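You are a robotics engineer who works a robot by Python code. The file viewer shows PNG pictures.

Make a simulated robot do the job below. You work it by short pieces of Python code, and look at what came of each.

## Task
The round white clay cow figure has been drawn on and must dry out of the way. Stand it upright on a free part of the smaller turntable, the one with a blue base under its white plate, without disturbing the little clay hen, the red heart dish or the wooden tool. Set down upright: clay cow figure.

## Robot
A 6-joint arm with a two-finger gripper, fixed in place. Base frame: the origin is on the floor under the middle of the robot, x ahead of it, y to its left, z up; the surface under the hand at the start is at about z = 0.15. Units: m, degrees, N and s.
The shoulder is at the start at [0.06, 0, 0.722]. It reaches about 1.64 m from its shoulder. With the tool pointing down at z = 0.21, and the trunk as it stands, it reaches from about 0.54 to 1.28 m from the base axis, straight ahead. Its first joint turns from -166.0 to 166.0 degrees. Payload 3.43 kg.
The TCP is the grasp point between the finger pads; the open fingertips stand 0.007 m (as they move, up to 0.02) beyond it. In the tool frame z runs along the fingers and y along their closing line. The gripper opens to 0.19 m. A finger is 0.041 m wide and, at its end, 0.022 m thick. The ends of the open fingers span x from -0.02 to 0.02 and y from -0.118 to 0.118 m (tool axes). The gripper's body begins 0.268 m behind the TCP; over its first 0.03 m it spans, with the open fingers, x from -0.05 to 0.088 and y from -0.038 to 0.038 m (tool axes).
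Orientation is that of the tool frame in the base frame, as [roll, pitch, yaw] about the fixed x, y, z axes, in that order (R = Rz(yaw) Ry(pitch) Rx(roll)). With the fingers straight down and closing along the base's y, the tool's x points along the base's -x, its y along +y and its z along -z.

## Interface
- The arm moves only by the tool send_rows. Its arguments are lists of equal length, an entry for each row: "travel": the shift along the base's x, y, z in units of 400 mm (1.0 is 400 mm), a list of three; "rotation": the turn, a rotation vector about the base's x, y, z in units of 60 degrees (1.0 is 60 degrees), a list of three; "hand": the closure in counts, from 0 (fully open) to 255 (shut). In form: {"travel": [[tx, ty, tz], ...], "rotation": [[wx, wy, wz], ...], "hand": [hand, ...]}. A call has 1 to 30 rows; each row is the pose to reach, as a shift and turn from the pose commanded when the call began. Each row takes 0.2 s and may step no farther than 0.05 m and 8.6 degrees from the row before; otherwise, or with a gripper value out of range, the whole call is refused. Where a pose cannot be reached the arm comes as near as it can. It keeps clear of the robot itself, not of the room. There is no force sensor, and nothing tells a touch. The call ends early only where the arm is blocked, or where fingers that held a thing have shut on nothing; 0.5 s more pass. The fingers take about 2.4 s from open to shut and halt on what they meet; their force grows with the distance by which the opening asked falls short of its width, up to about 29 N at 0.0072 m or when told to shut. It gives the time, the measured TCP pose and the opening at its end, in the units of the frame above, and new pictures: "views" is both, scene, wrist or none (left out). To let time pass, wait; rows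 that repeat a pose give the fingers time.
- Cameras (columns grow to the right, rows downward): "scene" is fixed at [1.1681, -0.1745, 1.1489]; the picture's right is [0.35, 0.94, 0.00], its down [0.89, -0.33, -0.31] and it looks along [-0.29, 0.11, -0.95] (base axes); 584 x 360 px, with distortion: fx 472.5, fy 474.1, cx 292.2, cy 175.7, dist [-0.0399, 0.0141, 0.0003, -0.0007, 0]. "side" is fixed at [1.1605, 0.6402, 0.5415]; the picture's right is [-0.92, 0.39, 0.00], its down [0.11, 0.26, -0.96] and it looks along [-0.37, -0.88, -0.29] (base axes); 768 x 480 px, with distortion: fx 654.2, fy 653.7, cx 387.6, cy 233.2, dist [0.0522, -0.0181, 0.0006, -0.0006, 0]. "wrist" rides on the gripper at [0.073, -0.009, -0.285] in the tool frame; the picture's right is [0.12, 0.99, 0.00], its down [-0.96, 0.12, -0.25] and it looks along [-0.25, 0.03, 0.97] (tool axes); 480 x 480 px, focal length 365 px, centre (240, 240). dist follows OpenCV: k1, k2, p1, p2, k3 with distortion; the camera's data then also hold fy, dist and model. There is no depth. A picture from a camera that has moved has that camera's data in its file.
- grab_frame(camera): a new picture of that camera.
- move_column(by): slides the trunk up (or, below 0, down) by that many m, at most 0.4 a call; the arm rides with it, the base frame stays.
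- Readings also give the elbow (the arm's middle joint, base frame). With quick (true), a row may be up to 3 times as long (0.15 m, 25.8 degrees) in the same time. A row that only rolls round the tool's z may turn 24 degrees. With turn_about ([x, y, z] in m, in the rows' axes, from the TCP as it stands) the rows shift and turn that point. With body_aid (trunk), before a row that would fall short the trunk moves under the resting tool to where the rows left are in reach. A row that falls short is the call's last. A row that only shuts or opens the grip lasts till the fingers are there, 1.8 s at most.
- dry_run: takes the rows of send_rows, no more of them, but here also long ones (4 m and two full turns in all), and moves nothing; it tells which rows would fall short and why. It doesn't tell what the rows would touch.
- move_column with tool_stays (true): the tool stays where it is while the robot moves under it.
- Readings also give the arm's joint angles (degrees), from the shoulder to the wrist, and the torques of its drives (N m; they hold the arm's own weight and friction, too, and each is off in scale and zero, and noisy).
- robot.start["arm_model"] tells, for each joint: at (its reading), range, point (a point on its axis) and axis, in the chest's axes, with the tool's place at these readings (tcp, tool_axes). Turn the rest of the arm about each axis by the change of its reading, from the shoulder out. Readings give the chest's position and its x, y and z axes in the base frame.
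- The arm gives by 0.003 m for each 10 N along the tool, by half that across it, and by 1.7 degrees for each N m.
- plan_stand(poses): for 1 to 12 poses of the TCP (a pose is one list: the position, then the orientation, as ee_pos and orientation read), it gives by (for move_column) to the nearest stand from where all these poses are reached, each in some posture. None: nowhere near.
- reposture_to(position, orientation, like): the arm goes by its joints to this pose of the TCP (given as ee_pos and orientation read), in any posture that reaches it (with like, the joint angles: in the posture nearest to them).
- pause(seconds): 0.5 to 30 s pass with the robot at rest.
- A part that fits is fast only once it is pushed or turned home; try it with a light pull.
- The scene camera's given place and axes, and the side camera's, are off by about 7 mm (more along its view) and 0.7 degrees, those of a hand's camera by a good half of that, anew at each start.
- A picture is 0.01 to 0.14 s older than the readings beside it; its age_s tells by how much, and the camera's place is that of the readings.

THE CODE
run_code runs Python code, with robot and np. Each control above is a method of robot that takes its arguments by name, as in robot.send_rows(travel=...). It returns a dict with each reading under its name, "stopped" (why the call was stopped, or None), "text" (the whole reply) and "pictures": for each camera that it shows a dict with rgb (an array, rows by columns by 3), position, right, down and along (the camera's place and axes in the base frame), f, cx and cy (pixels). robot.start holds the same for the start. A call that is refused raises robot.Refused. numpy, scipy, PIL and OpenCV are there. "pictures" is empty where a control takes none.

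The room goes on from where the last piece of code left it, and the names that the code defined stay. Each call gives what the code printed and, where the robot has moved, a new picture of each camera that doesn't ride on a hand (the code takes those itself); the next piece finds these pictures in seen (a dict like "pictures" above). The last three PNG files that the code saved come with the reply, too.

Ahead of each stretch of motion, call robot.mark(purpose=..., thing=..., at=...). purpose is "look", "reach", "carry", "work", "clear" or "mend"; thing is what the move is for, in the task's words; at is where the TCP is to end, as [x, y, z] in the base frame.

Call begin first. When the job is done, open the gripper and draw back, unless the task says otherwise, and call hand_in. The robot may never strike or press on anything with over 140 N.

Request:
begin()

```text
The code runs in /workdir/runs/start0.
time: 0.0
ee_pos: [0.7987, -0.2931, 0.4693]
orientation: [-180.0, 0.0, -180.0]
gripper_width: 0.1899
joint angles: [21.6, 35.7, 0.0, 107.7, 0.0, 36.6, -21.6]
joint torques: [2.35, -61.02, -5.76, -14.45, 0.18, 0.03, -0.19]
elbow: [0.4808, -0.1648, 1.2674]
trunk travel left (down, up): [-0.097, 0.143]
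chest position: [0.0001, 0.0003, 0.721]
chest axes: [[1.0, 0.0, -0.0001], [0.0, 1.0, 0.0001], [0.0001, -0.0001, 1.0]]
at 0 s; pictures: scene, side
```

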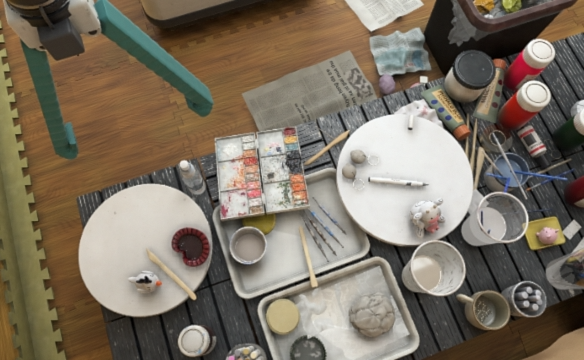

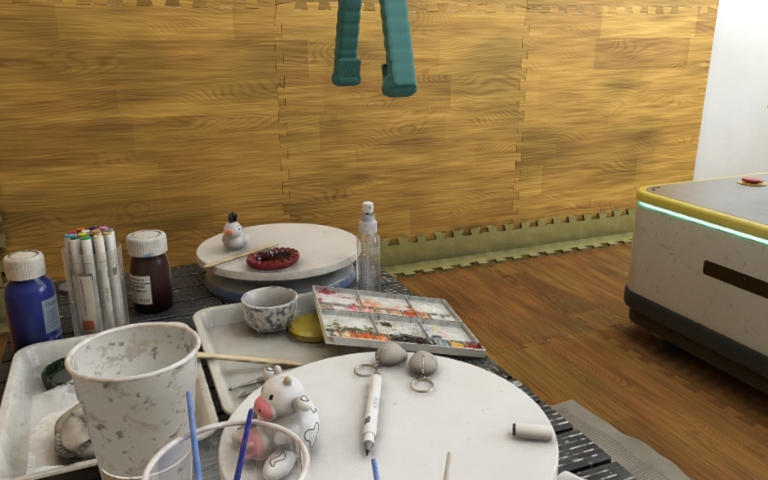

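```python
from PIL import Image
import cv2
print(robot.start.keys())
print(robot.start['arm_model'])
P={}
for c in ['scene','side','wrist']:
    r=robot.grab_frame(camera=c)
    p=r['pictures'][c]; P[c]=p
    print(c,{k:v for k,v in p.items() if k!='rgb'})
    Image.fromarray(p['rgb']).save(f'{c}0.png')
def crop(p,box,s,name):
    im=Image.fromarray(p['rgb']).crop(box); im=im.resize((im.width*s,im.height*s),Image.BICUBIC); im.save(name)
crop(P['scene'],(0,0,584,360),3,'a.png')
crop(P['side'],(0,180,600,480),3,'b.png')
crop(P['wrist'],(0,0,480,480),2,'c.png')
```

```text
dict_keys(['stopped', 'text', 'time', 'ee_pos', 'orientation', 'gripper_width', 'joint angles', 'joint torques', 'elbow', 'trunk travel left (down, up)', 'chest position', 'chest axes', 'pictures', 'arm_model'])
{'at': [21.61, 35.73, 0.0, 107.73, 0.0, 36.55, -21.6], 'range': [[-164.0, 164.0], [-84.0, 118.0], [0.0, 0.0], [2.0, 147.0], [-164.0, 164.0], [-115.0, 115.0], [-172.0, 172.0]], 'point': [[0.0599, 0.0, -0.2143], [0.0599, 0.0001, 0.0001], [0.1751, -0.0456, 0.1725], [0.4799, -0.1663, 0.5468], [0.6063, -0.2163, 0.4434], [0.7992, -0.2927, 0.1636], [0.7992, -0.2928, 0.0936]], 'axis': [[0.0001, -0.0001, -1.0], [0.3683, 0.9297, 0.0], [0.0, 0.0, 0.0], [0.3683, 0.9297, 0.0], [0.5537, -0.2194, -0.8033], [0.3682, 0.9297, -0.0001], [0.0, -0.0001, -1.0]], 'slides': [False, False, False, False, False, False, False], 'tcp': [0.7992, -0.2928, -0.2514], 'tool_axes': [[-1.0, 0.0, 0.0], [0.0, 1.0, -0.0001], [0.0, -0.0001, -1.0]]}
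scene {'position': array([ 1.1681, -0.1745,  1.1489]), 'right': array([0.3476, 0.9376, 0.    ]), 'down': array([ 0.892 , -0.3307, -0.3083]), 'along': array([-0.289 ,  0.1071, -0.9513]), 'f': 472.5, 'cx': 292.2, 'cy': 175.7, 'fy': 474.1, 'dist': array([-0.0399,  0.0141,  0.0003, -0.0007,  0.    ]), 'model': 'radial', 'age_s': 0.11}
side {'position': array([1.1605, 0.6402, 0.5415]), 'right': array([-0.9222,  0.3866,  0.    ]), 'down': array([ 0.1105,  0.2635, -0.9583]), 'along': array([-0.3705, -0.8838, -0.2857]), 'f': 654.2, 'cx': 387.6, 'cy': 233.2, 'fy': 653.7, 'dist': array([ 0.0522, -0.0181,  0.0006, -0.0006,  0.    ]), 'model': 'radial', 'age_s': 0.093}
wrist {'position': array([ 0.7264, -0.3006,  0.7561]), 'right': array([-0.119 ,  0.9929,  0.0015]), 'down': array([0.9619, 0.1149, 0.2481]), 'along': array([ 0.2462,  0.0309, -0.9687]), 'f': 365.0, 'cx': 240.0, 'cy': 240.0, 'age_s': 0.043}
at 0 s; pictures: a.png, b.png, c.png
```

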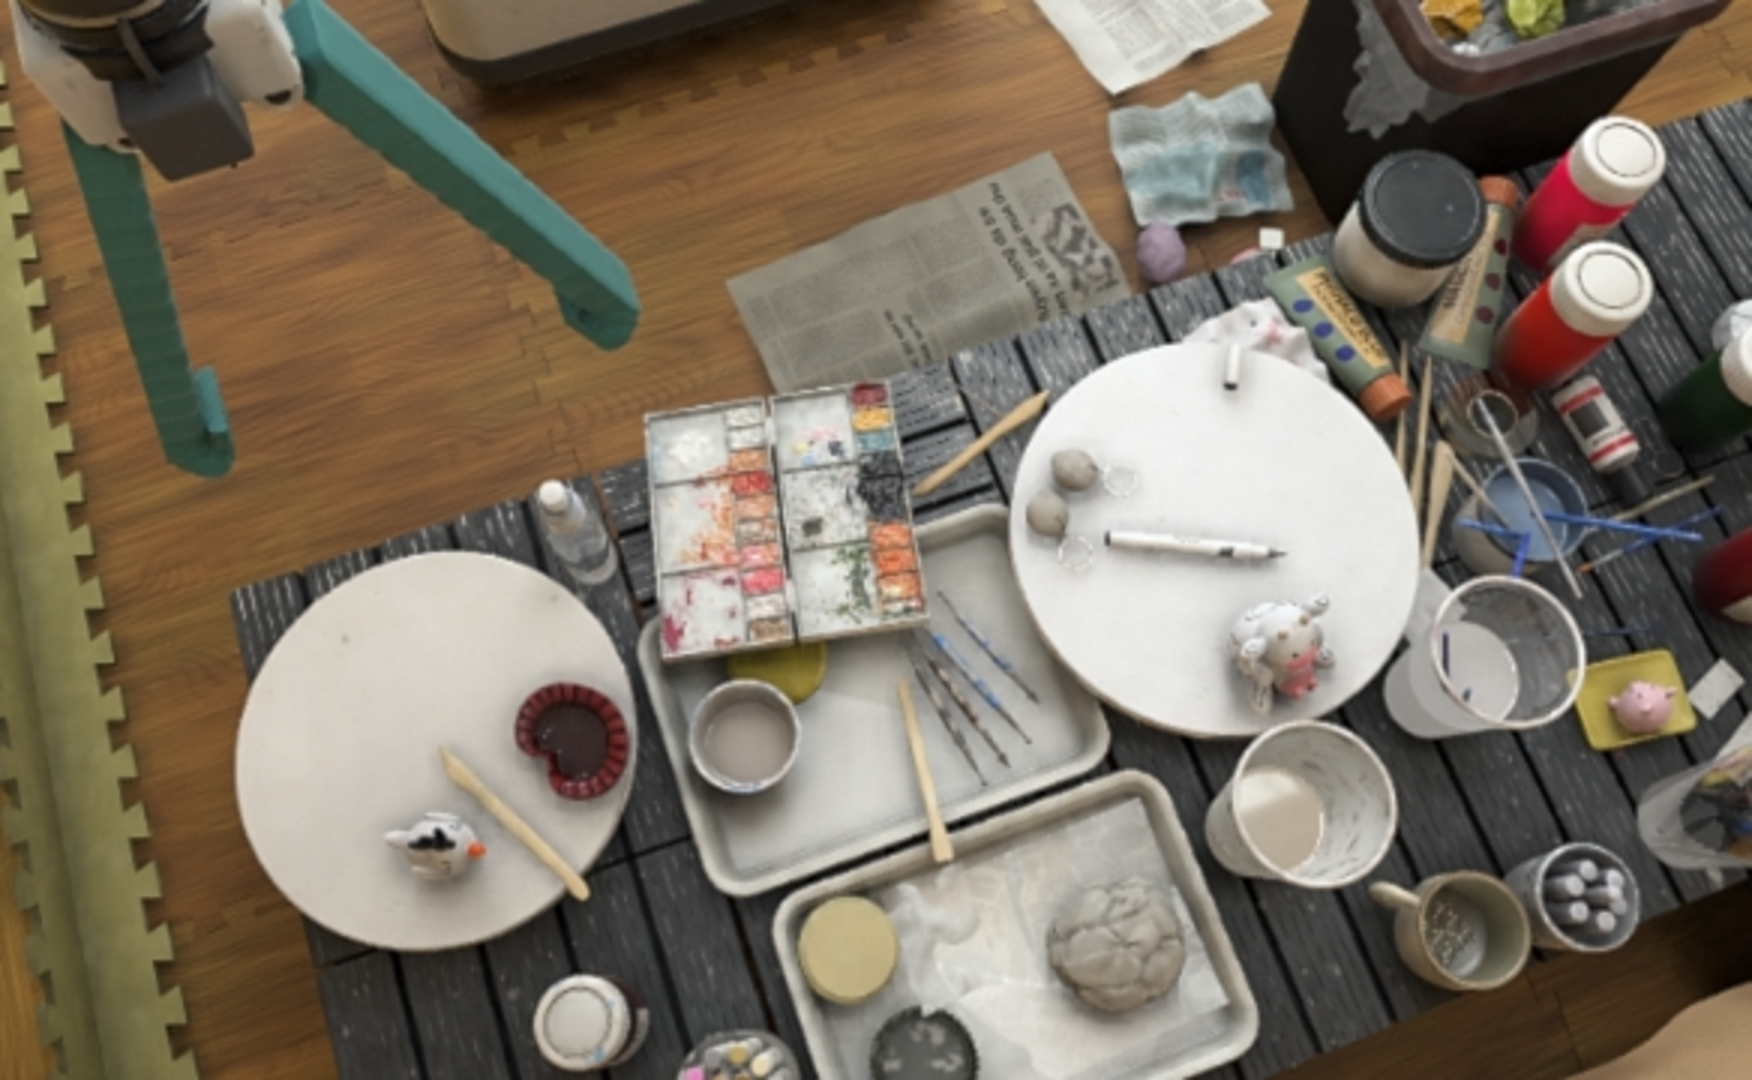

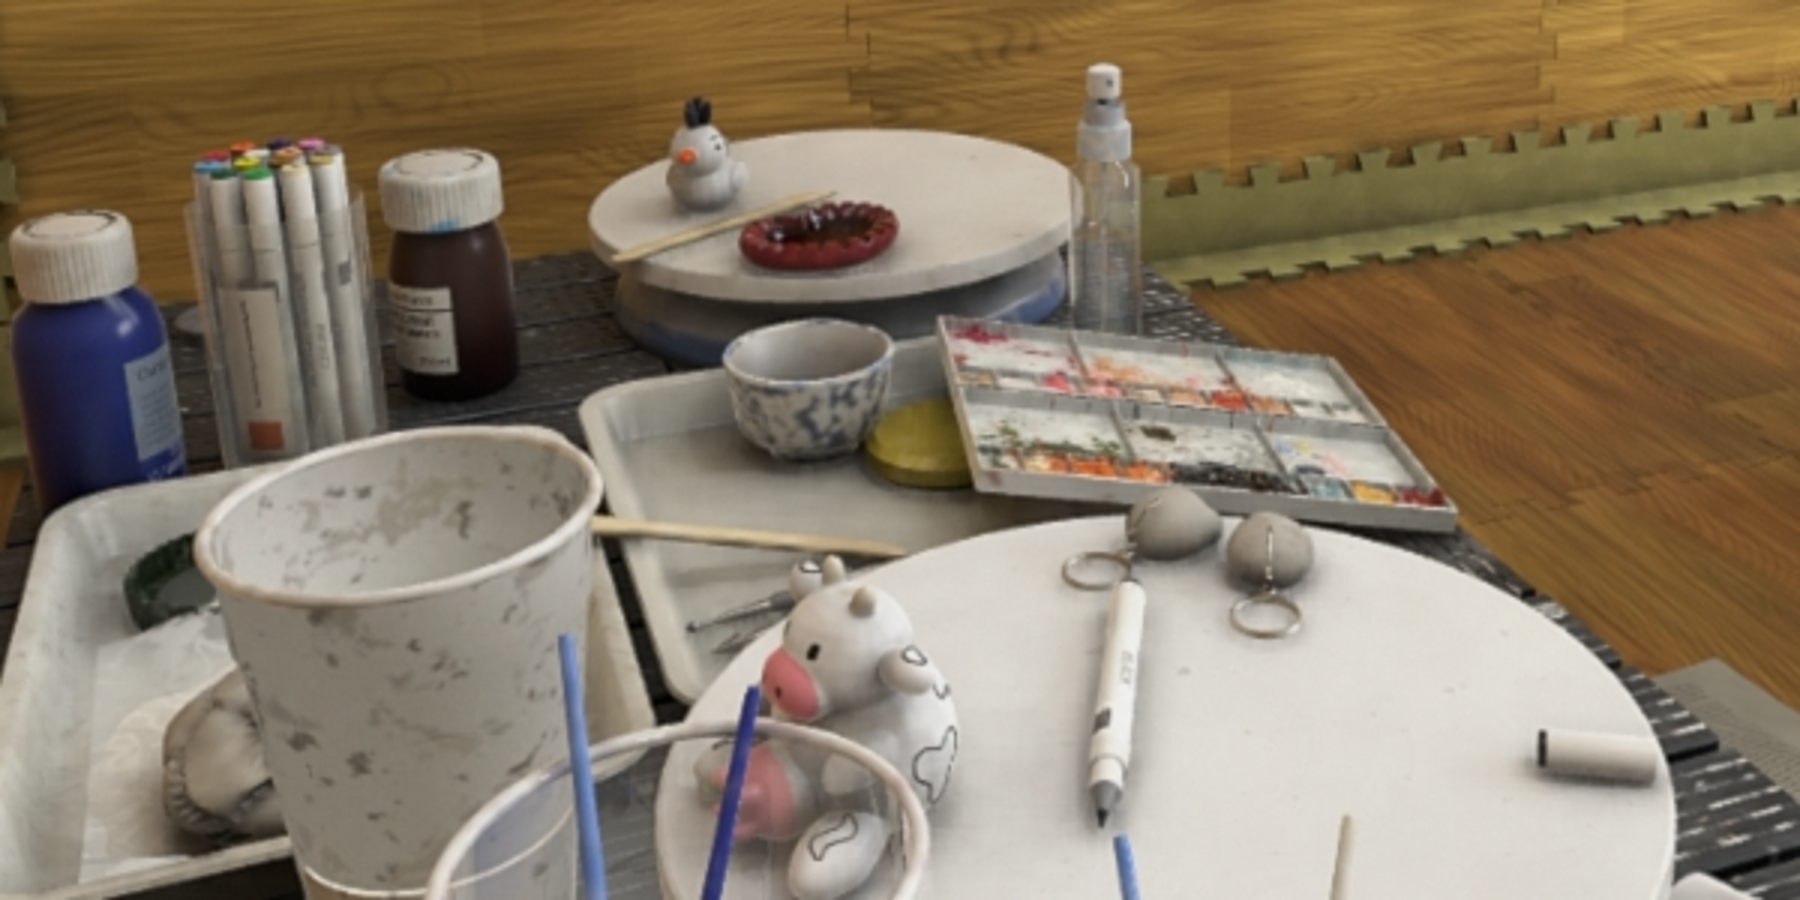

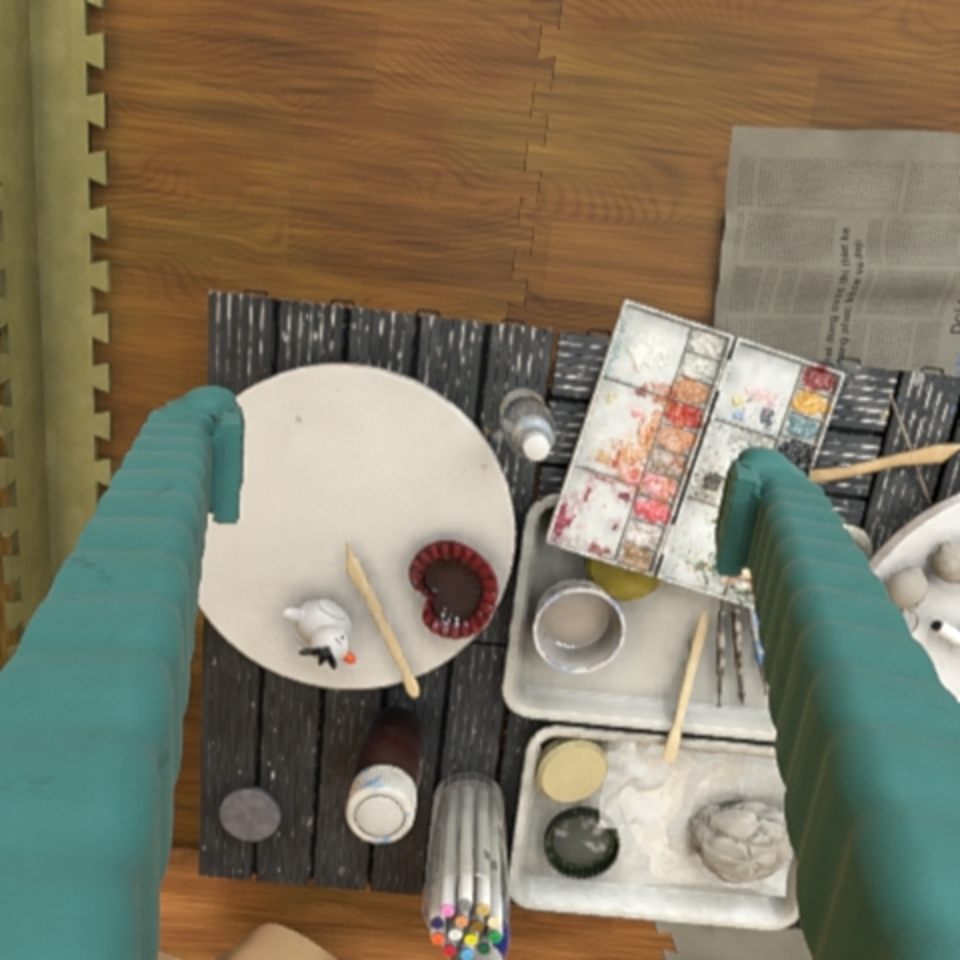

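```python
def ray(p,u,v):
    fx=p['f']; fy=p.get('fy',fx)
    K=np.array([[fx,0,p['cx']],[0,fy,p['cy']],[0,0,1.]])
    d=np.array(p.get('dist',np.zeros(5)),float)
    n=cv2.undistortPoints(np.array([[[u,v]]],float),K,d)[0,0]
    r=n[0]*np.array(p['right'])+n[1]*np.array(p['down'])+np.array(p['along'])
    return np.array(p['position']),r/np.linalg.norm(r)
def onz(p,u,v,z):
    o,r=ray(p,u,v); return o+r*(z-o[2])/r[2]
def proj(p,X):
    X=np.atleast_2d(X).astype(float)-np.array(p['position'])
    c=np.stack([X@p['right'],X@p['down'],X@p['along']],1)
    fx=p['f']; fy=p.get('fy',fx)
    K=np.array([[fx,0,p['cx']],[0,fy,p['cy']],[0,0,1.]])
    return cv2.projectPoints(c,np.zeros(3),np.zeros(3),K,np.array(p.get('dist',np.zeros(5)),float))[0][:,0]
def tri(obs):
    A=np.zeros((3,3));b=np.zeros(3);R=[]
    for p,u,v in obs:
        o,r=ray(p,u,v);M=np.eye(3)-np.outer(r,r);A+=M;b+=M@o;R.append((o,M))
    X=np.linalg.solve(A,b)
    return X.round(4),[round(float(np.linalg.norm(M@(X-o))),4) for o,M in R]
from PIL import ImageDraw
def crop(p,box,s,name,grid=10,pts=None):
    im=Image.fromarray(p['rgb']).crop(box); im=im.resize((im.width*s,im.height*s),Image.BICUBIC)
    d=ImageDraw.Draw(im)
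    if grid:
        for u in range((box[0]//grid+1)*grid,box[2],grid):
            x=(u-box[0]+.5)*s; d.line([(x,0),(x,8)],fill=(0,255,0)); d.text((x-8,9),str(u),fill=(0,255,0))
            for v in range((box[1]//grid+1)*grid,box[3],grid):
                y=(v-box[1]+.5)*s; d.ellipse([x-1,y-1,x+1,y+1],fill=(0,200,0))
        for v in range((box[1]//grid+1)*grid,box[3],grid):
            y=(v-box[1]+.5)*s; d.line([(0,y),(8,y)],fill=(0,255,0)); d.text((10,y-5),str(v),fill=(0,255,0))
    if pts is not None:
        for u,v in proj(p,pts):
            x=(u-box[0]+.5)*s;y=(v-box[1]+.5)*s; d.ellipse([x-2,y-2,x+2,y+2],fill=(255,0,0))
    im.save(name)
crop(P['scene'],(390,180,480,260),12,'a.png')
crop(P['side'],(210,350,350,480),8,'b.png')
crop(P['side'],(180,190,400,320),6,'c.png')
```

```text
at 0 s; pictures: a.png, b.png, c.png
```

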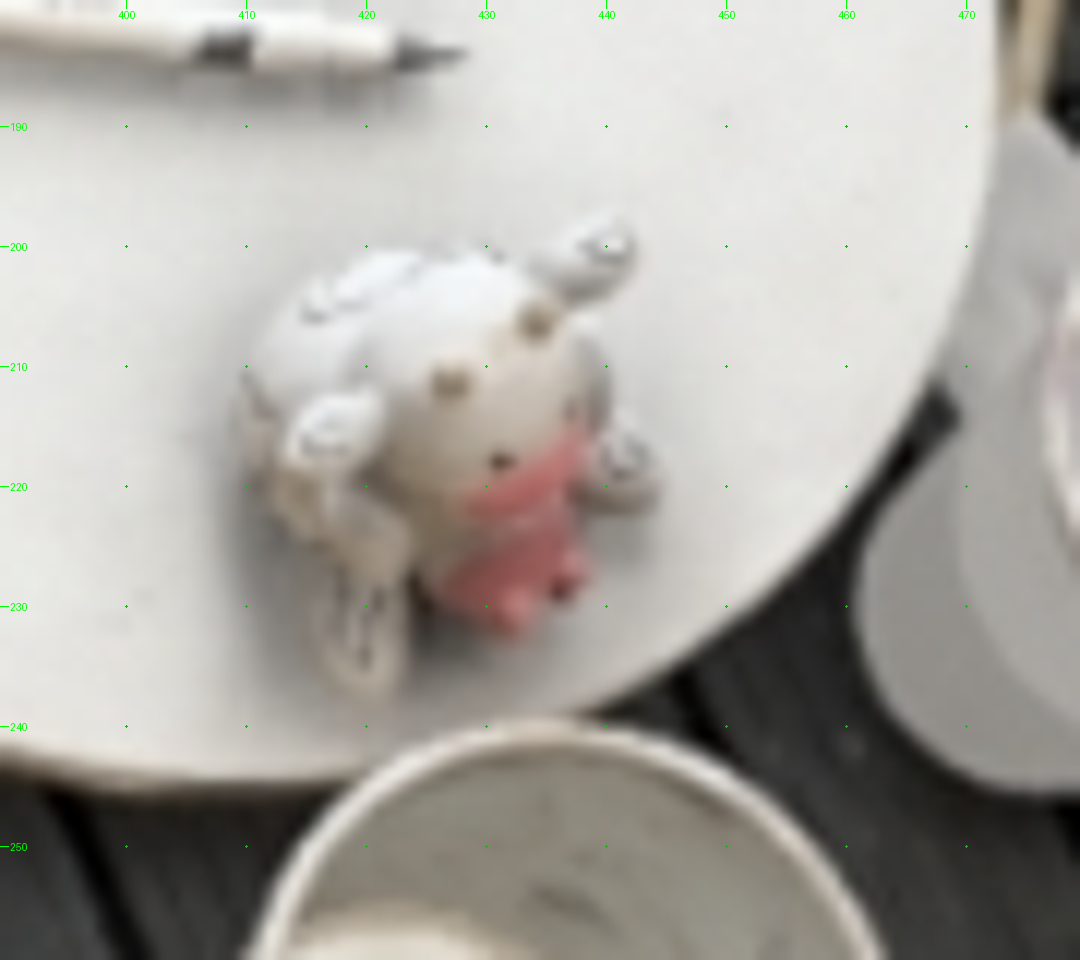

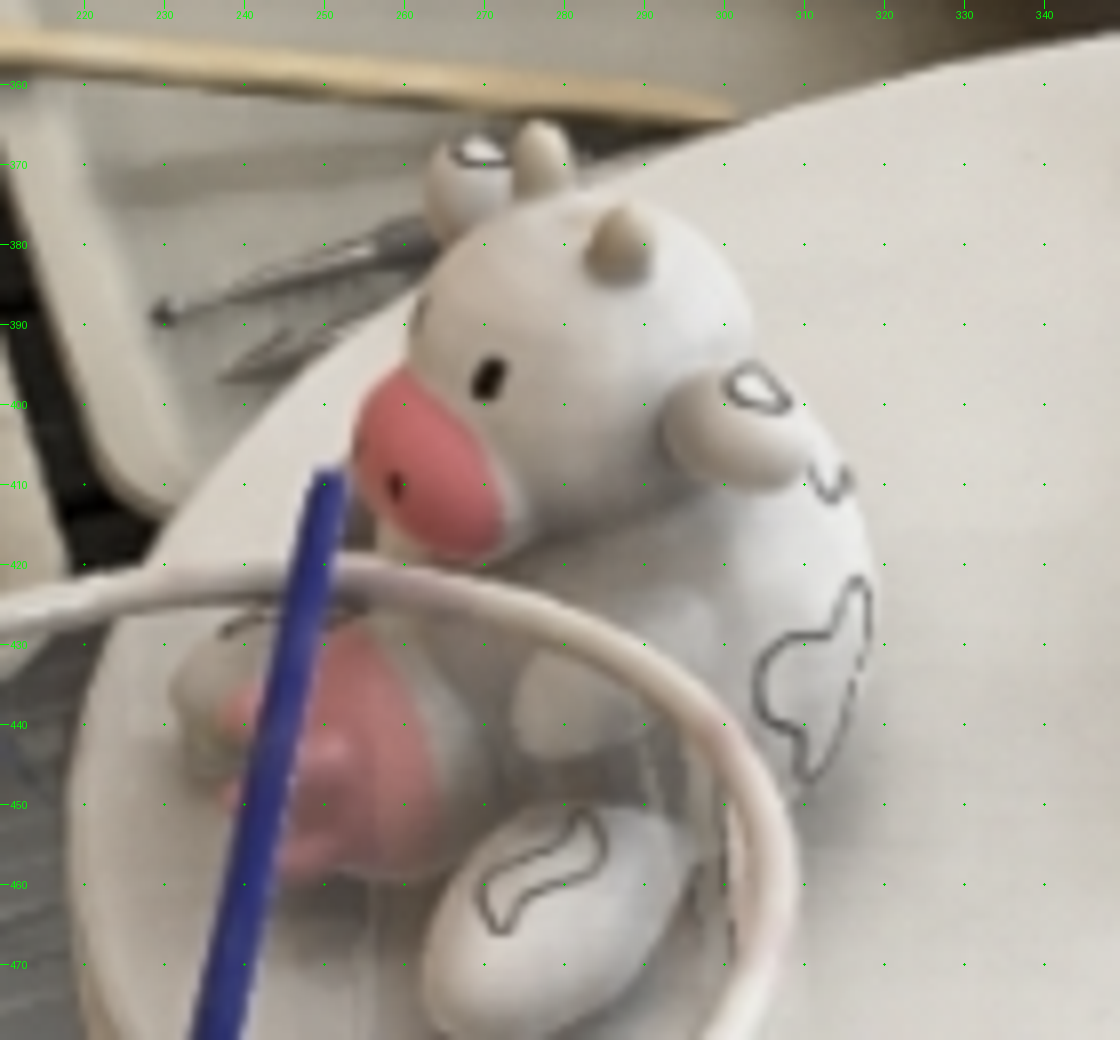

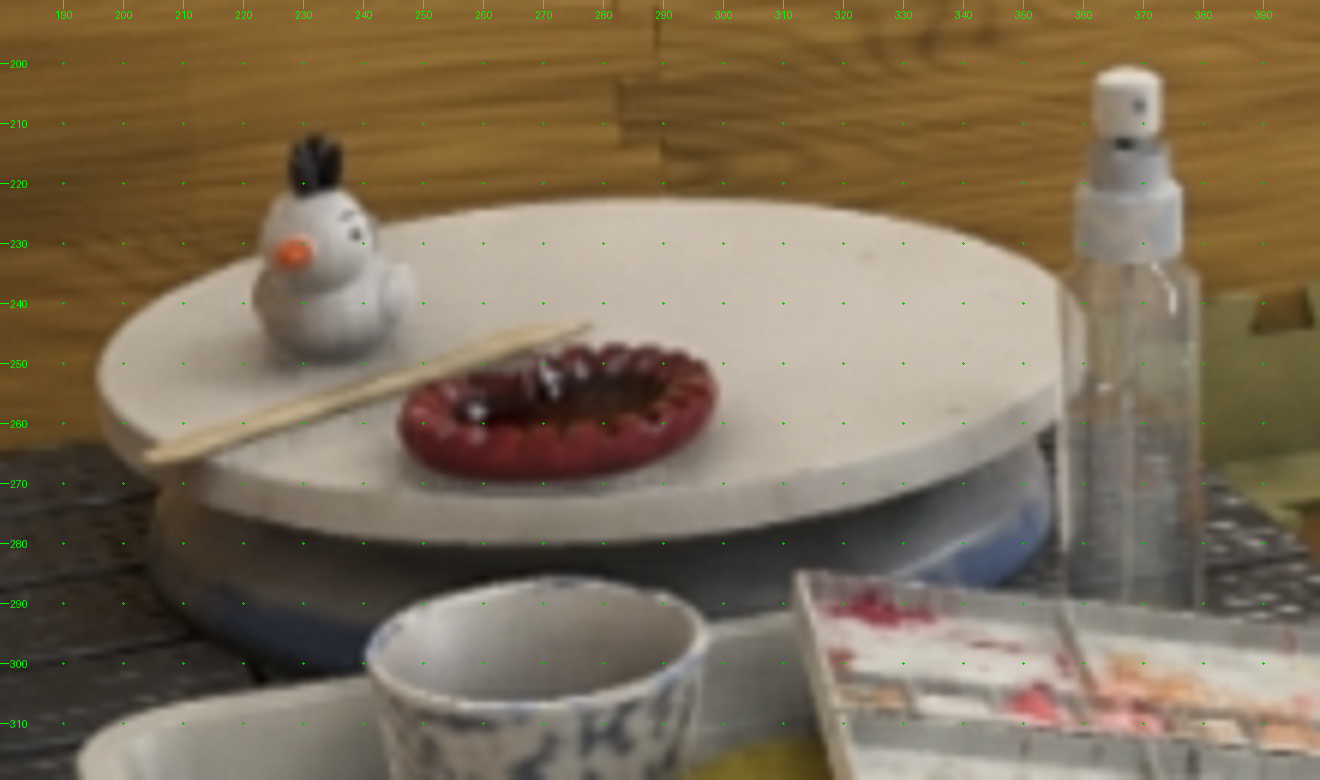

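```python
S,D,W=P['scene'],P['side'],P['wrist']
print('horn L',tri([(S,434.2,206),(D,287.3,376)]))
print('horn R',tri([(S,427,211.2),(D,277,365.5)]))
print('ear L spot',tri([(S,440,200),(D,304,398)]))
print('ear R spot',tri([(S,416.5,216),(D,269.5,368.5)]))
print('eye L',tri([(S,437,213.5),(D,270.5,397)]))
print('legL spot',tri([(S,441.5,217.5),(D,277,458)]))
print('pen tip',tri([(S,428.5,184),(D,367,455)]))
print('hen beak',tri([(S,158.7,283),(D,228,231.5),(W,175,329)]))
print('tool tip',tri([(S,147,249),(D,278,243.7),(W,173.5,271)]))
print('tool end',tri([(S,194.5,299),(D,203.5,265.7),(W,207,348)]))
print('spot',tri([(S,114.7,212.5),(D,324,232),(W,149,209)]))
print('spray top',tri([(S,183.5,164),(D,367.5,202),(W,268.3,223)]))
crop(P['scene'],(330,105,480,255),7,'a.png')
crop(P['side'],(330,330,570,480),5,'b.png')
crop(P['scene'],(70,150,240,330),6,'c.png')
```

```text
horn L (array([1.0512, 0.1588, 0.2726]), [0.0025, 0.0025])
horn R (array([1.0556, 0.1408, 0.2743]), [0.0026, 0.0026])
ear L spot (array([1.0429, 0.179 , 0.2613]), [0.0023, 0.0023])
ear R spot (array([1.0569, 0.1216, 0.2627]), [0.0014, 0.0014])
eye L (array([1.0657, 0.1625, 0.2589]), [0.0015, 0.0015])
legL spot (array([1.0695, 0.1841, 0.2159]), [0.0036, 0.0036])
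pen tip (array([0.995 , 0.1942, 0.2047]), [0.0027, 0.0027])
hen beak (array([ 1.0071, -0.3734,  0.2491]), [0.0073, 0.0018, 0.0069])
tool tip (array([ 0.927 , -0.3867,  0.2144]), [0.006, 0.0003, 0.0059])
tool end (array([ 1.0538, -0.3234,  0.2151]), [0.0084, 0.0021, 0.0078])
spot (array([ 0.8331, -0.4305,  0.2124]), [0.0056, 0.0011, 0.0054])
spray top (array([ 0.8165, -0.259 ,  0.3042]), [0.0059, 0.0003, 0.0059])
at 0 s; pictures: a.png, b.png, c.png
```

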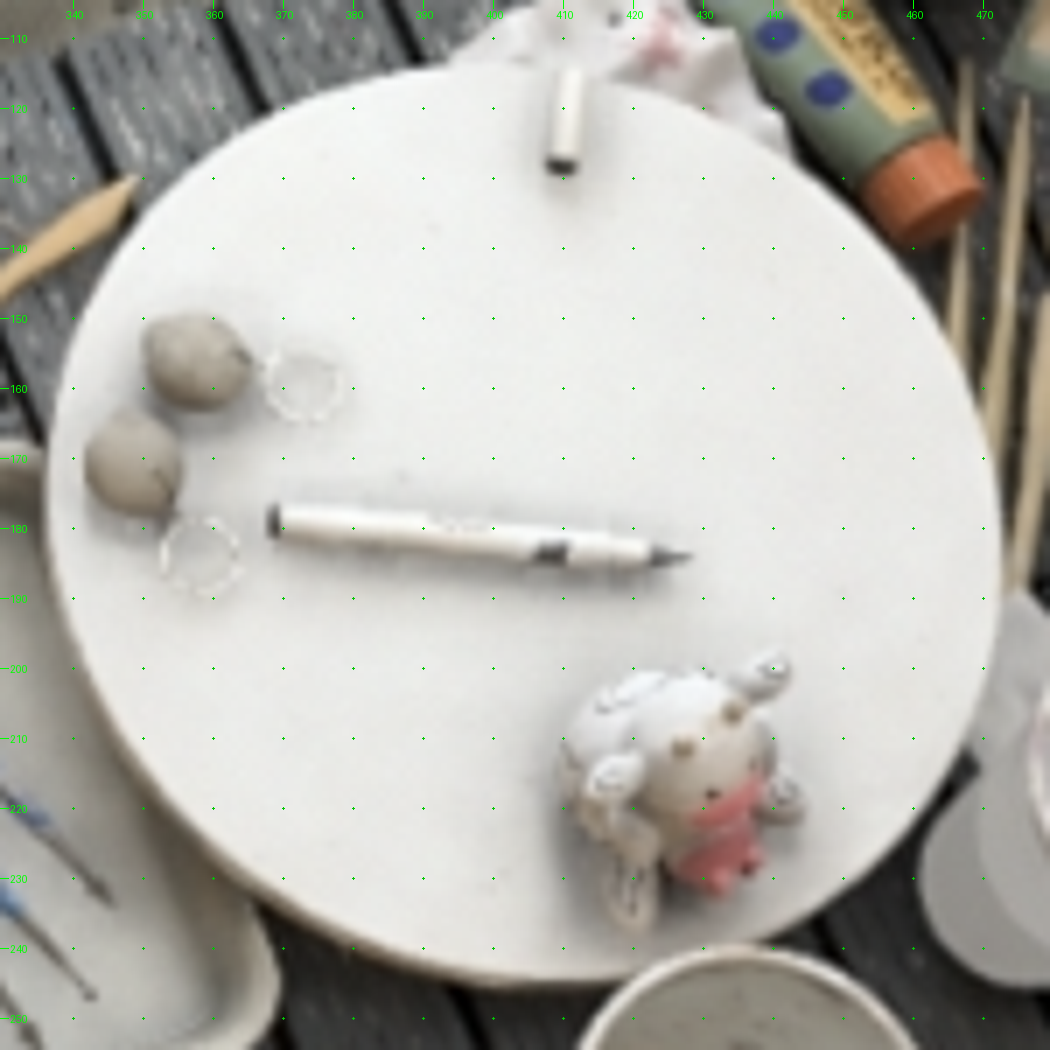

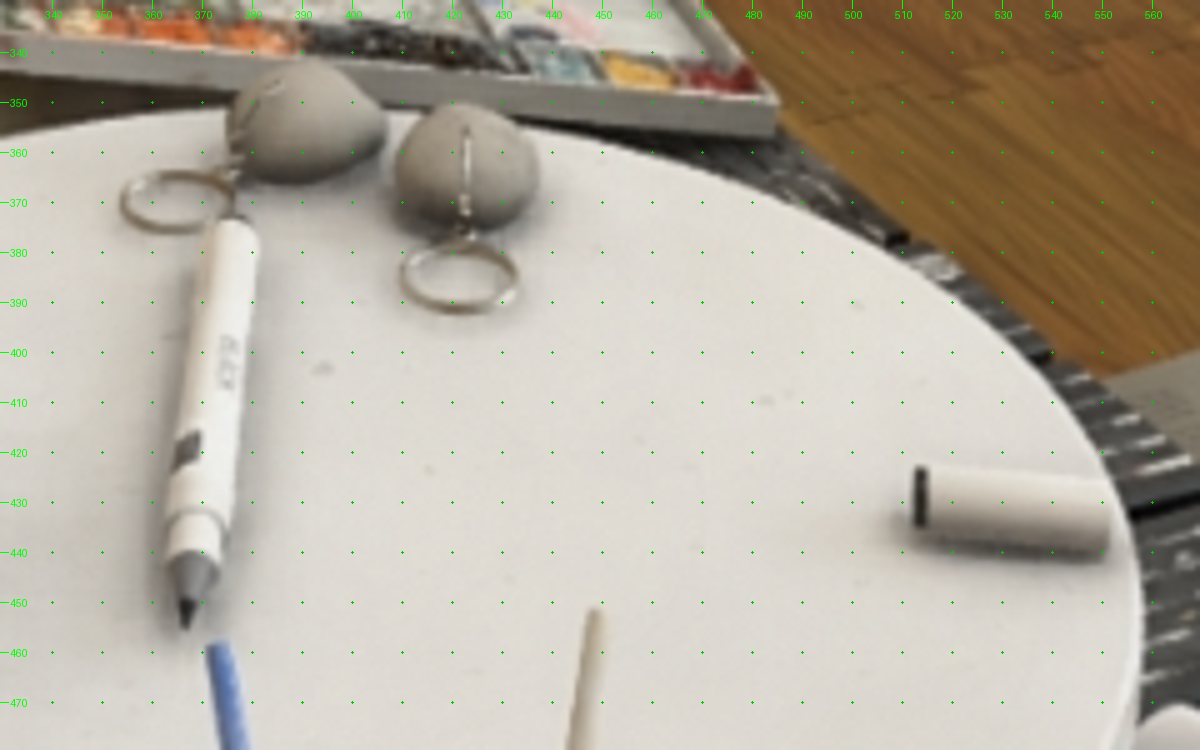

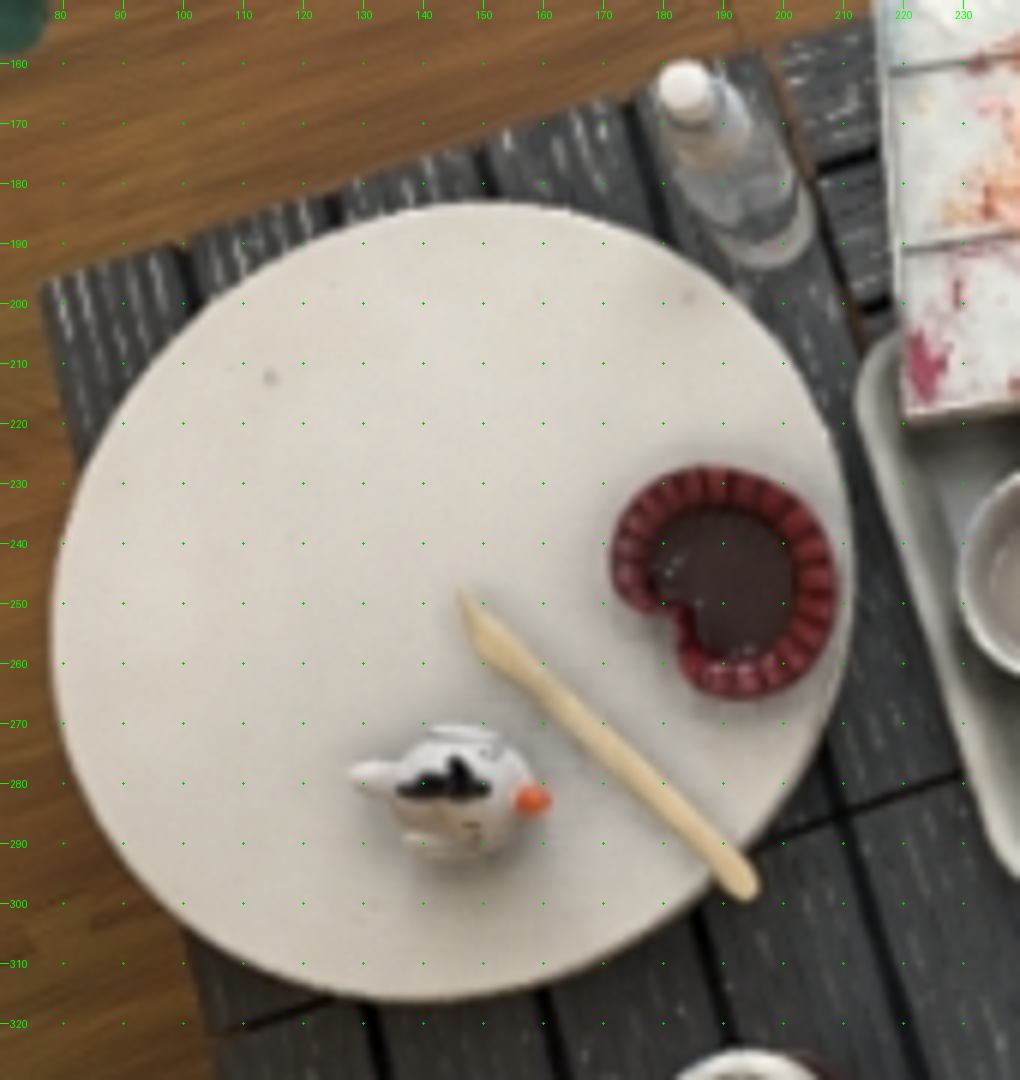

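```python
crop(P['side'],(310,0,440,110),8,'a.png')
crop(P['scene'],(0,0,230,170),5,'b.png')
crop(P['scene'],(390,130,570,310),6,'c.png')
```

```text
at 0 s; pictures: a.png, b.png, c.png
```

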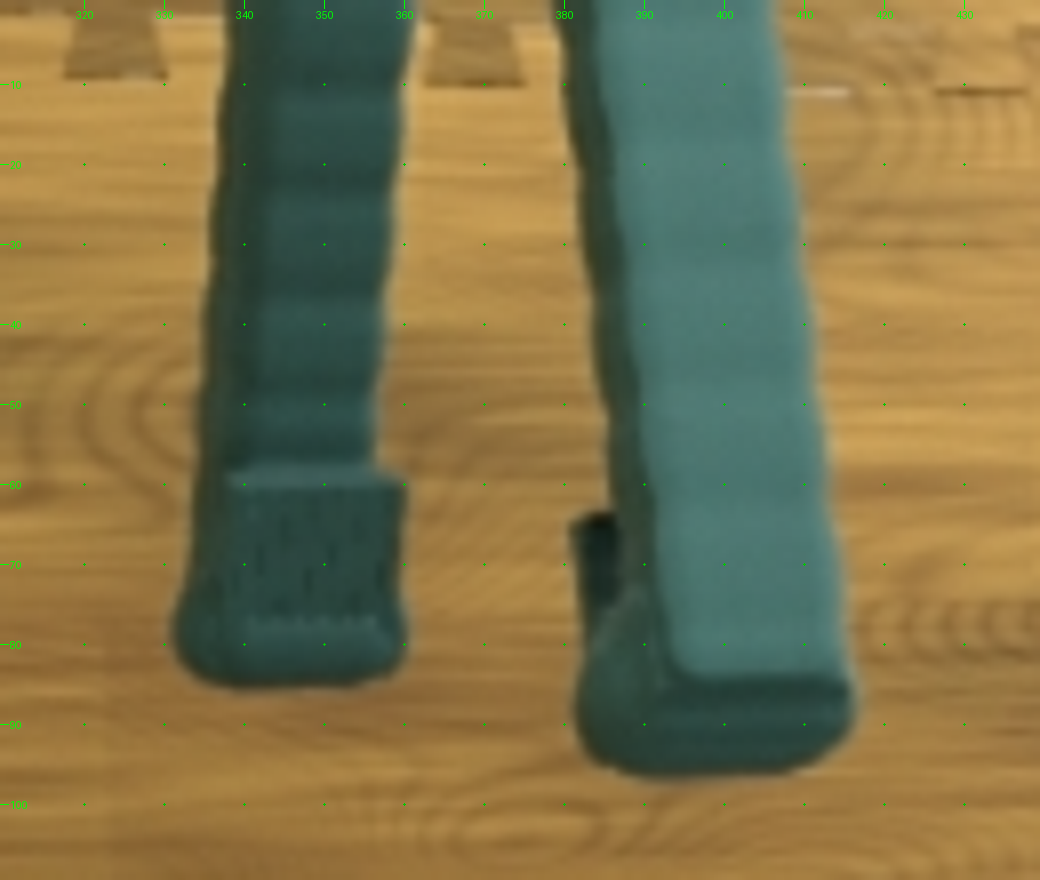

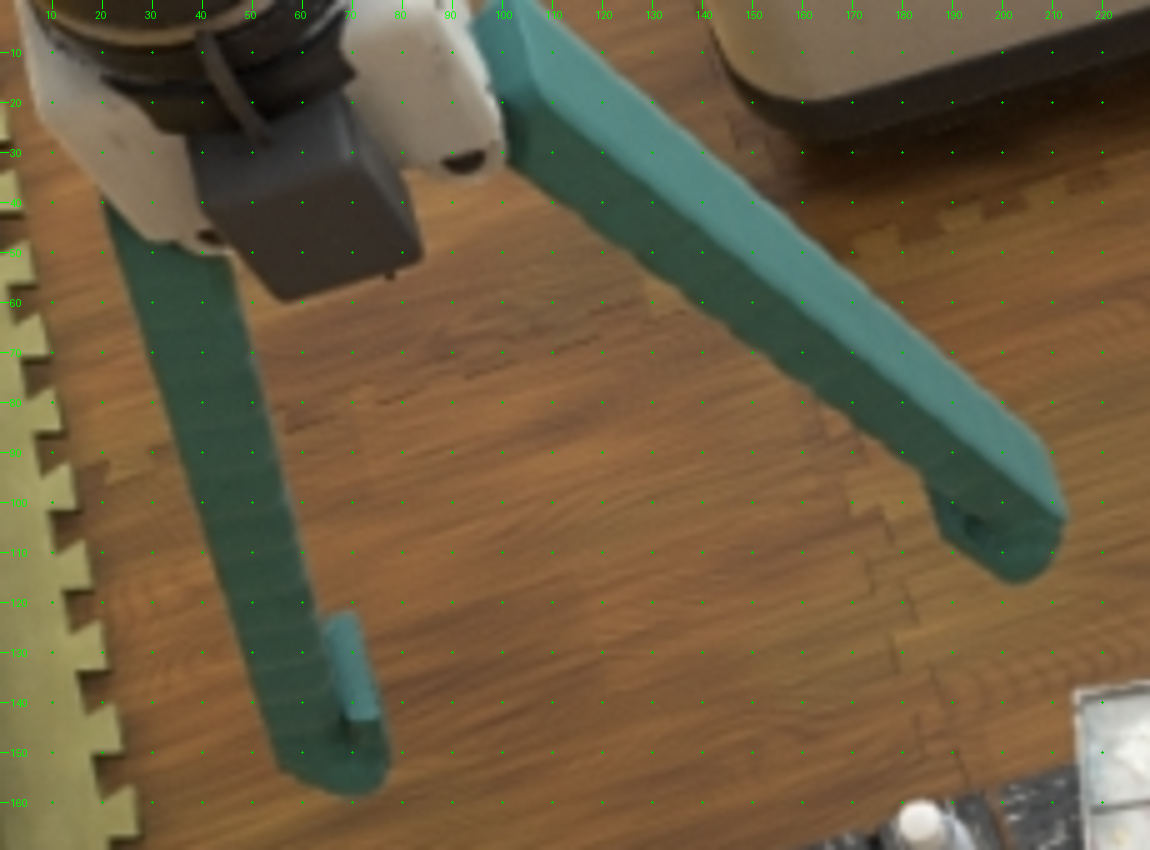

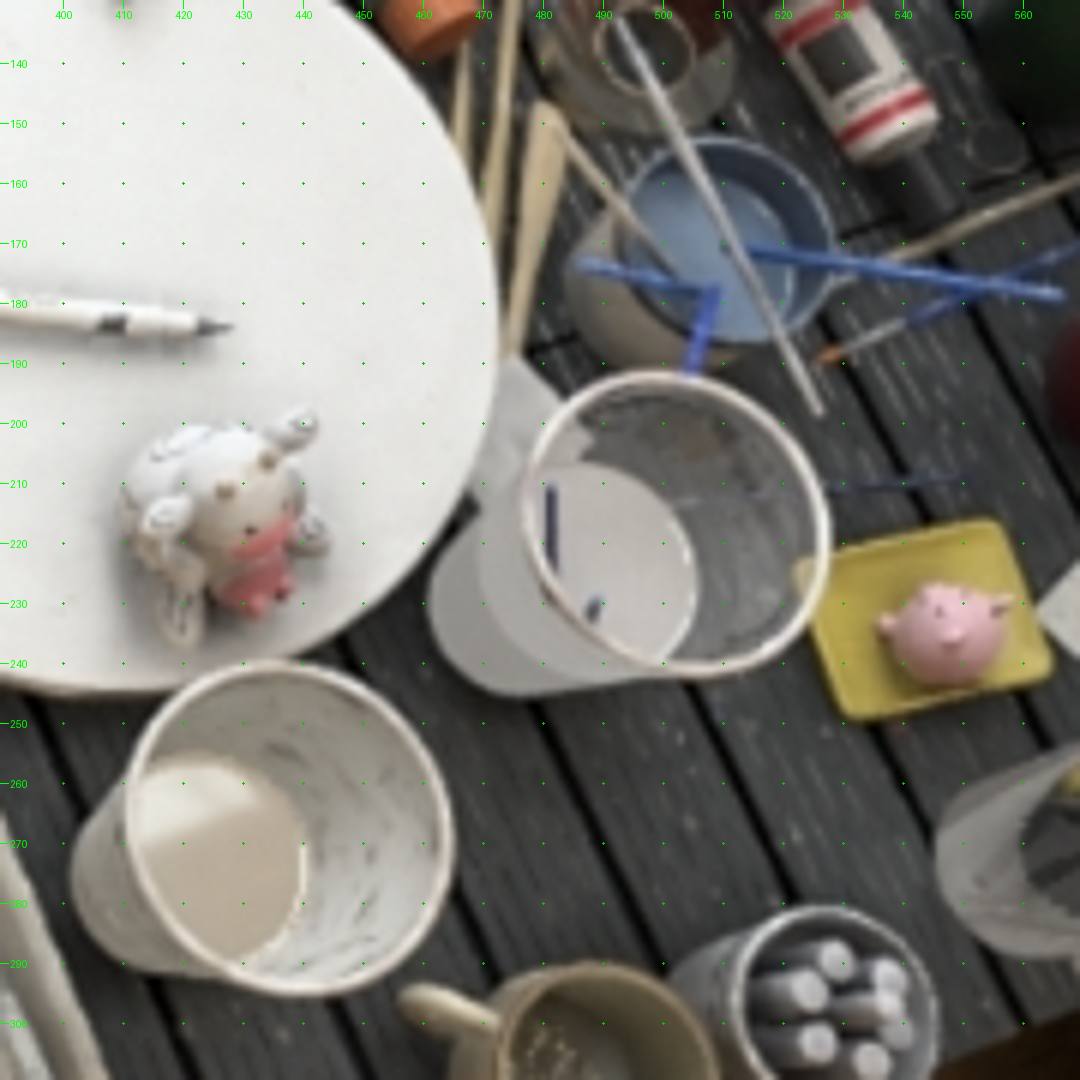

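```python
print('white cup',tri([(S,437.5,267.3),(D,133,350)]))
print('clear cup',tri([(S,502,216.5),(D,226,470)]))
print('brush1',tri([(S,485.5,173.3),(D,373,458)]))
print('brush2',tri([(S,481,211),(D,251,408.5)]))
print('brush3',tri([(S,488,230),(D,189,392)]))
for z in (0.27,0.29):
    print(z,onz(S,433,239.5,z),onz(S,440,295,z),onz(S,477,214,z),onz(S,527,219,z))
def circ(pts):
    pts=np.array(pts);A=np.c_[2*pts[:,:2],np.ones(len(pts))];b=(pts[:,:2]**2).sum(1)
    s=np.linalg.lstsq(A,b,rcond=None)[0];r=np.sqrt(s[2]+s[0]**2+s[1]**2)
    return s[:2].round(4),round(r,4),(np.linalg.norm(pts[:,:2]-s[:2],axis=1)-r).round(4)
for z in (0.2,0.21,0.22):
    print(z,'S',circ([onz(S,u,v,z) for u,v in [(150,183),(78,255),(140,316),(212,245),(100,207),(100,301),(190,196),(200,285)]]))
    print(z,'W',circ([onz(W,u,v,z) for u,v in [(168,181.5),(257,262),(170,344),(101,308),(120,196),(235,209)]]))
    print(z,'D',circ([onz(D,u,v,z) for u,v in [(196,251),(290,222.5),(275,272.5),(350,232.5),(215,234.5),(330,265.5)]]))
```

```text
white cup (array([1.162 , 0.1065, 0.2952]), [0.0009, 0.0009])
clear cup (array([1.1173, 0.2696, 0.2776]), [0.001, 0.001])
brush1 (array([1.0256, 0.285 , 0.2697]), [0.0033, 0.0033])
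brush2 (array([1.0938, 0.2296, 0.2928]), [0.002, 0.002])
brush3 (array([1.1319, 0.2178, 0.3085]), [0.0013, 0.0013])
0.27 [1.11111712 0.12921464 0.27      ] [1.207667   0.09757453 0.27      ] [1.09643198 0.23010315 0.27      ] [1.13920045 0.31662267 0.27      ]
0.29 [1.1124138 0.1223034 0.29     ] [1.20676663 0.09138328 0.29      ] [1.09806283 0.22089612 0.29      ] [1.13985808 0.30544682 0.29      ]
0.2 S (array([ 0.9187, -0.3973]), np.float64(0.1347), array([ 0.0003,  0.0028, -0.0009, -0.0009, -0.0018, -0.0013,  0.0002,
        0.0016]))
0.2 W (array([ 0.9262, -0.3861]), np.float64(0.1375), array([-0.0005, -0.0006, -0.0009,  0.0014, -0.001 ,  0.0017]))
0.2 D (array([ 0.9151, -0.4232]), np.float64(0.1405), array([-0.0017,  0.0018, -0.0008, -0.0029,  0.001 ,  0.0025]))
0.21 S (array([ 0.9213, -0.395 ]), np.float64(0.1332), array([ 0.0003,  0.0027, -0.0009, -0.0008, -0.0018, -0.0013,  0.0002,
        0.0016]))
0.21 W (array([ 0.9226, -0.3845]), np.float64(0.1351), array([-0.0005, -0.0006, -0.0009,  0.0014, -0.001 ,  0.0016]))
0.21 D (array([ 0.9222, -0.3921]), np.float64(0.1364), array([-0.0017,  0.0017, -0.0008, -0.0028,  0.0009,  0.0025]))
0.22 S (array([ 0.9239, -0.3926]), np.float64(0.1318), array([ 0.0003,  0.0027, -0.0008, -0.0008, -0.0018, -0.0013,  0.0002,
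        0.0015]))
0.22 W (array([ 0.919, -0.383]), np.float64(0.1326), array([-0.0005, -0.0006, -0.0009,  0.0013, -0.0009,  0.0016]))
0.22 D (array([ 0.9294, -0.3609]), np.float64(0.1323), array([-0.0016,  0.0017, -0.0007, -0.0027,  0.0009,  0.0024]))
at 0 s; pictures: none, as the robot has not moved
```

```python
print('body',tri([(S,424.5,215),(D,286,431)]))
print('head',tri([(S,429,211),(D,282,396)]))
print('earL tip',tri([(S,442,199),(D,305,405)]))
print('earR tip',onz(S,413.5,218,0.257))
print('legR',onz(S,419.5,232,0.214), 'armR',onz(S,419,224,0.232))
print('udder',tri([(S,434,230),(D,238,447)]))
print('ring1',tri([(S,373,159.7),(D,421.5,385)]),'ring2',tri([(S,358,184),(D,365.5,369.7)]),'spot',tri([(S,387,172.5),(D,394,403.3)]))
from scipy.spatial.transform import Rotation as Rot
cmd_p=np.array(robot.start['ee_pos'],float); cmd_R=Rot.from_euler('xyz',robot.start['orientation'],degrees=True)
R0=Rot.from_euler('xyz',[180,0,180],degrees=True)
def Rtool(yaw,tilt=0):
    # tilt>0: fingers lean to point forward (hand behind, toward the robot)
    return Rot.from_euler('z',yaw,degrees=True)*Rot.from_euler('y',-tilt,degrees=True)*R0
for t in (0,20,35):
    R=Rtool(14,t); print(R.as_matrix()[:,2])
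    rv=(R*cmd_R.inv()).as_rotvec(degrees=True)/60
    r=robot.dry_run(travel=[list((np.array(p)-cmd_p)/0.4) for p in [(1.03,0.15,0.36),(1.04,0.15,0.228),(1.03,0.15,0.36),(0.86,-0.42,0.36),(0.86,-0.42,0.235)]],rotation=[list(rv)]*5,hand=[100]*5)
    print(t,r['text'])
```

```text
body (array([1.0535, 0.153 , 0.2178]), [0.003, 0.003])
head (array([1.0545, 0.1527, 0.2517]), [0.0019, 0.0019])
earL tip (array([1.0429, 0.1846, 0.2584]), [0.0015, 0.0015])
earR tip [1.0590926  0.11617793 0.257     ]
legR [1.08418171 0.12951103 0.214     ] armR [1.07089455 0.1295047  0.232     ]
udder (array([1.0915, 0.1577, 0.2167]), [0.0005, 0.0005])
ring1 (array([0.9036, 0.1069, 0.2037]), [0.0037, 0.0037]) ring2 (array([0.9433, 0.0553, 0.204 ]), [0.0026, 0.0026]) spot (array([0.9403, 0.1238, 0.2012]), [0.003, 0.003])
[-2.96268875e-17  1.18826956e-16 -1.00000000e+00]
0 every row is in reach
[ 0.33186068  0.08274216 -0.93969262]
20 every row is in reach
[ 0.55653876  0.1387607  -0.81915204]
35 would fall short: row 1, 2, 3 (row 1: joint 4, 6 at its end (1 is at the shoulder); short by 0.009 m and 1.0 degrees; another posture of the arm reaches the last pose; with body_aid the robot looks for a place from which the rows are in reach)
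at 0 s; pictures: scene, side
```

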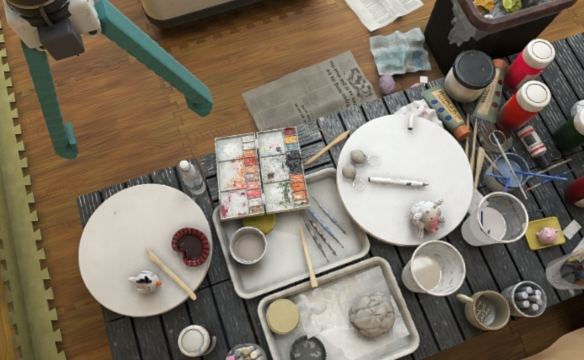

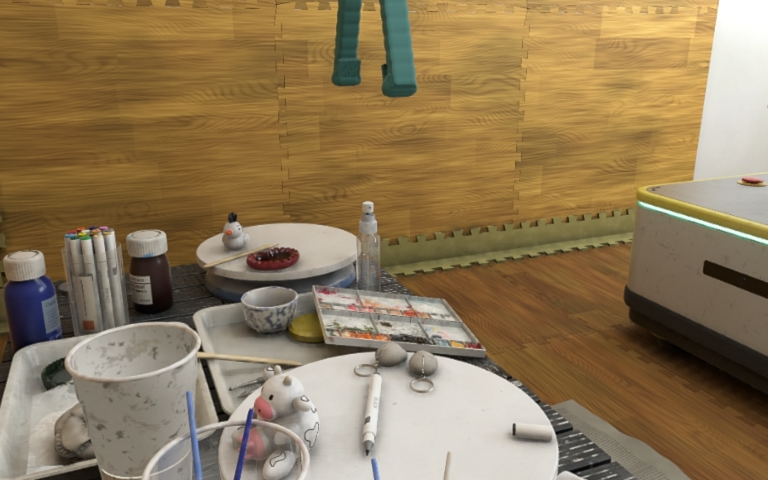

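```python
from scipy.spatial.transform import Slerp
cmd_h=0
def send(ps,Rs,hs,views='both'):
    global cmd_p,cmd_R,cmd_h
    tr=[[float(x) for x in (np.array(p)-cmd_p)/0.4] for p in ps]
    ro=[[float(x) for x in (R*cmd_R.inv()).as_rotvec(degrees=True)/60] for R in Rs]
    r=robot.send_rows(travel=tr,rotation=ro,hand=[int(round(h)) for h in hs],views=views)
    cmd_p=np.array(ps[-1],float);cmd_R=Rs[-1];cmd_h=hs[-1]
    print(r['text']); return r
def ease(n,a=0.25):
    t=np.linspace(0,1,1001); v=np.clip(np.minimum(t,1-t)/a,0,1); v=v*v*(3-2*v)
    s=np.cumsum(v); s/=s[-1]; return np.interp(np.arange(1,n+1)/n,t,s)
def bez(ctrl,s):
    from math import comb
    t=np.linspace(0,1,400);n=len(ctrl)-1
    C=sum(comb(n,i)*((1-t)**(n-i)*t**i)[:,None]*np.array(c,float) for i,c in enumerate(ctrl))
    L=np.r_[0,np.cumsum(np.linalg.norm(np.diff(C,axis=0),axis=1))]
    if L[-1]<1e-9: return np.repeat(C[:1],len(s),0)
    return np.stack([np.interp(s*L[-1],L,C[:,k]) for k in range(3)],1)
def move(ctrl,R=None,h=None,n=10,a=0.25,views='both'):
    s=ease(n,a); ps=bez([cmd_p]+list(ctrl),s)
    R=cmd_R if R is None else R; h=cmd_h if h is None else h
    sl=Slerp([0,1],Rot.concatenate([cmd_R,R]))
    return send(ps,[sl(min(x,1)) for x in s],[cmd_h+(h-cmd_h)*x for x in s],views)
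pre=[1.022,0.144,0.33]
robot.mark(purpose='reach',thing='clay cow figure',at=[1.045,0.15,0.23])
r=move([[0.96,0.10,0.47],pre],Rtool(14,12),107,n=16)
W1=robot.grab_frame(camera='wrist')['pictures']['wrist']
S1=robot.grab_frame(camera='scene')['pictures']['scene']
D1=robot.grab_frame(camera='side')['pictures']['side']
r1=r
crop(W1,(0,0,480,480),2,'a.png',grid=0)
u,v=proj(W1,[1.052,0.152,0.23])[0].astype(int)
crop(W1,(u-70,v-70,u+70,v+70),8,'b.png')
```

```text
time: 3.6
ee_pos: [1.0238, 0.1435, 0.33]
orientation: [-179.9, 12.0, -165.9]
gripper_width: 0.11
joint angles: [-8.0, 49.8, 0.0, 97.5, 3.3, 20.7, -9.0]
joint torques: [1.88, -72.65, -5.47, -14.45, 0.19, -0.28, -0.17]
elbow: [0.6245, 0.0788, 1.1407]
joints allow a turn about the tool's z of: [180.0, -160.0]
trunk travel left (down, up): [-0.097, 0.143]
chest position: [0.0001, 0.0005, 0.721]
chest axes: [[1.0, 0.0, -0.0001], [0.0, 1.0, -0.0001], [0.0001, 0.0001, 1.0]]
at 4 s; pictures: scene, side, a.png, b.png
```

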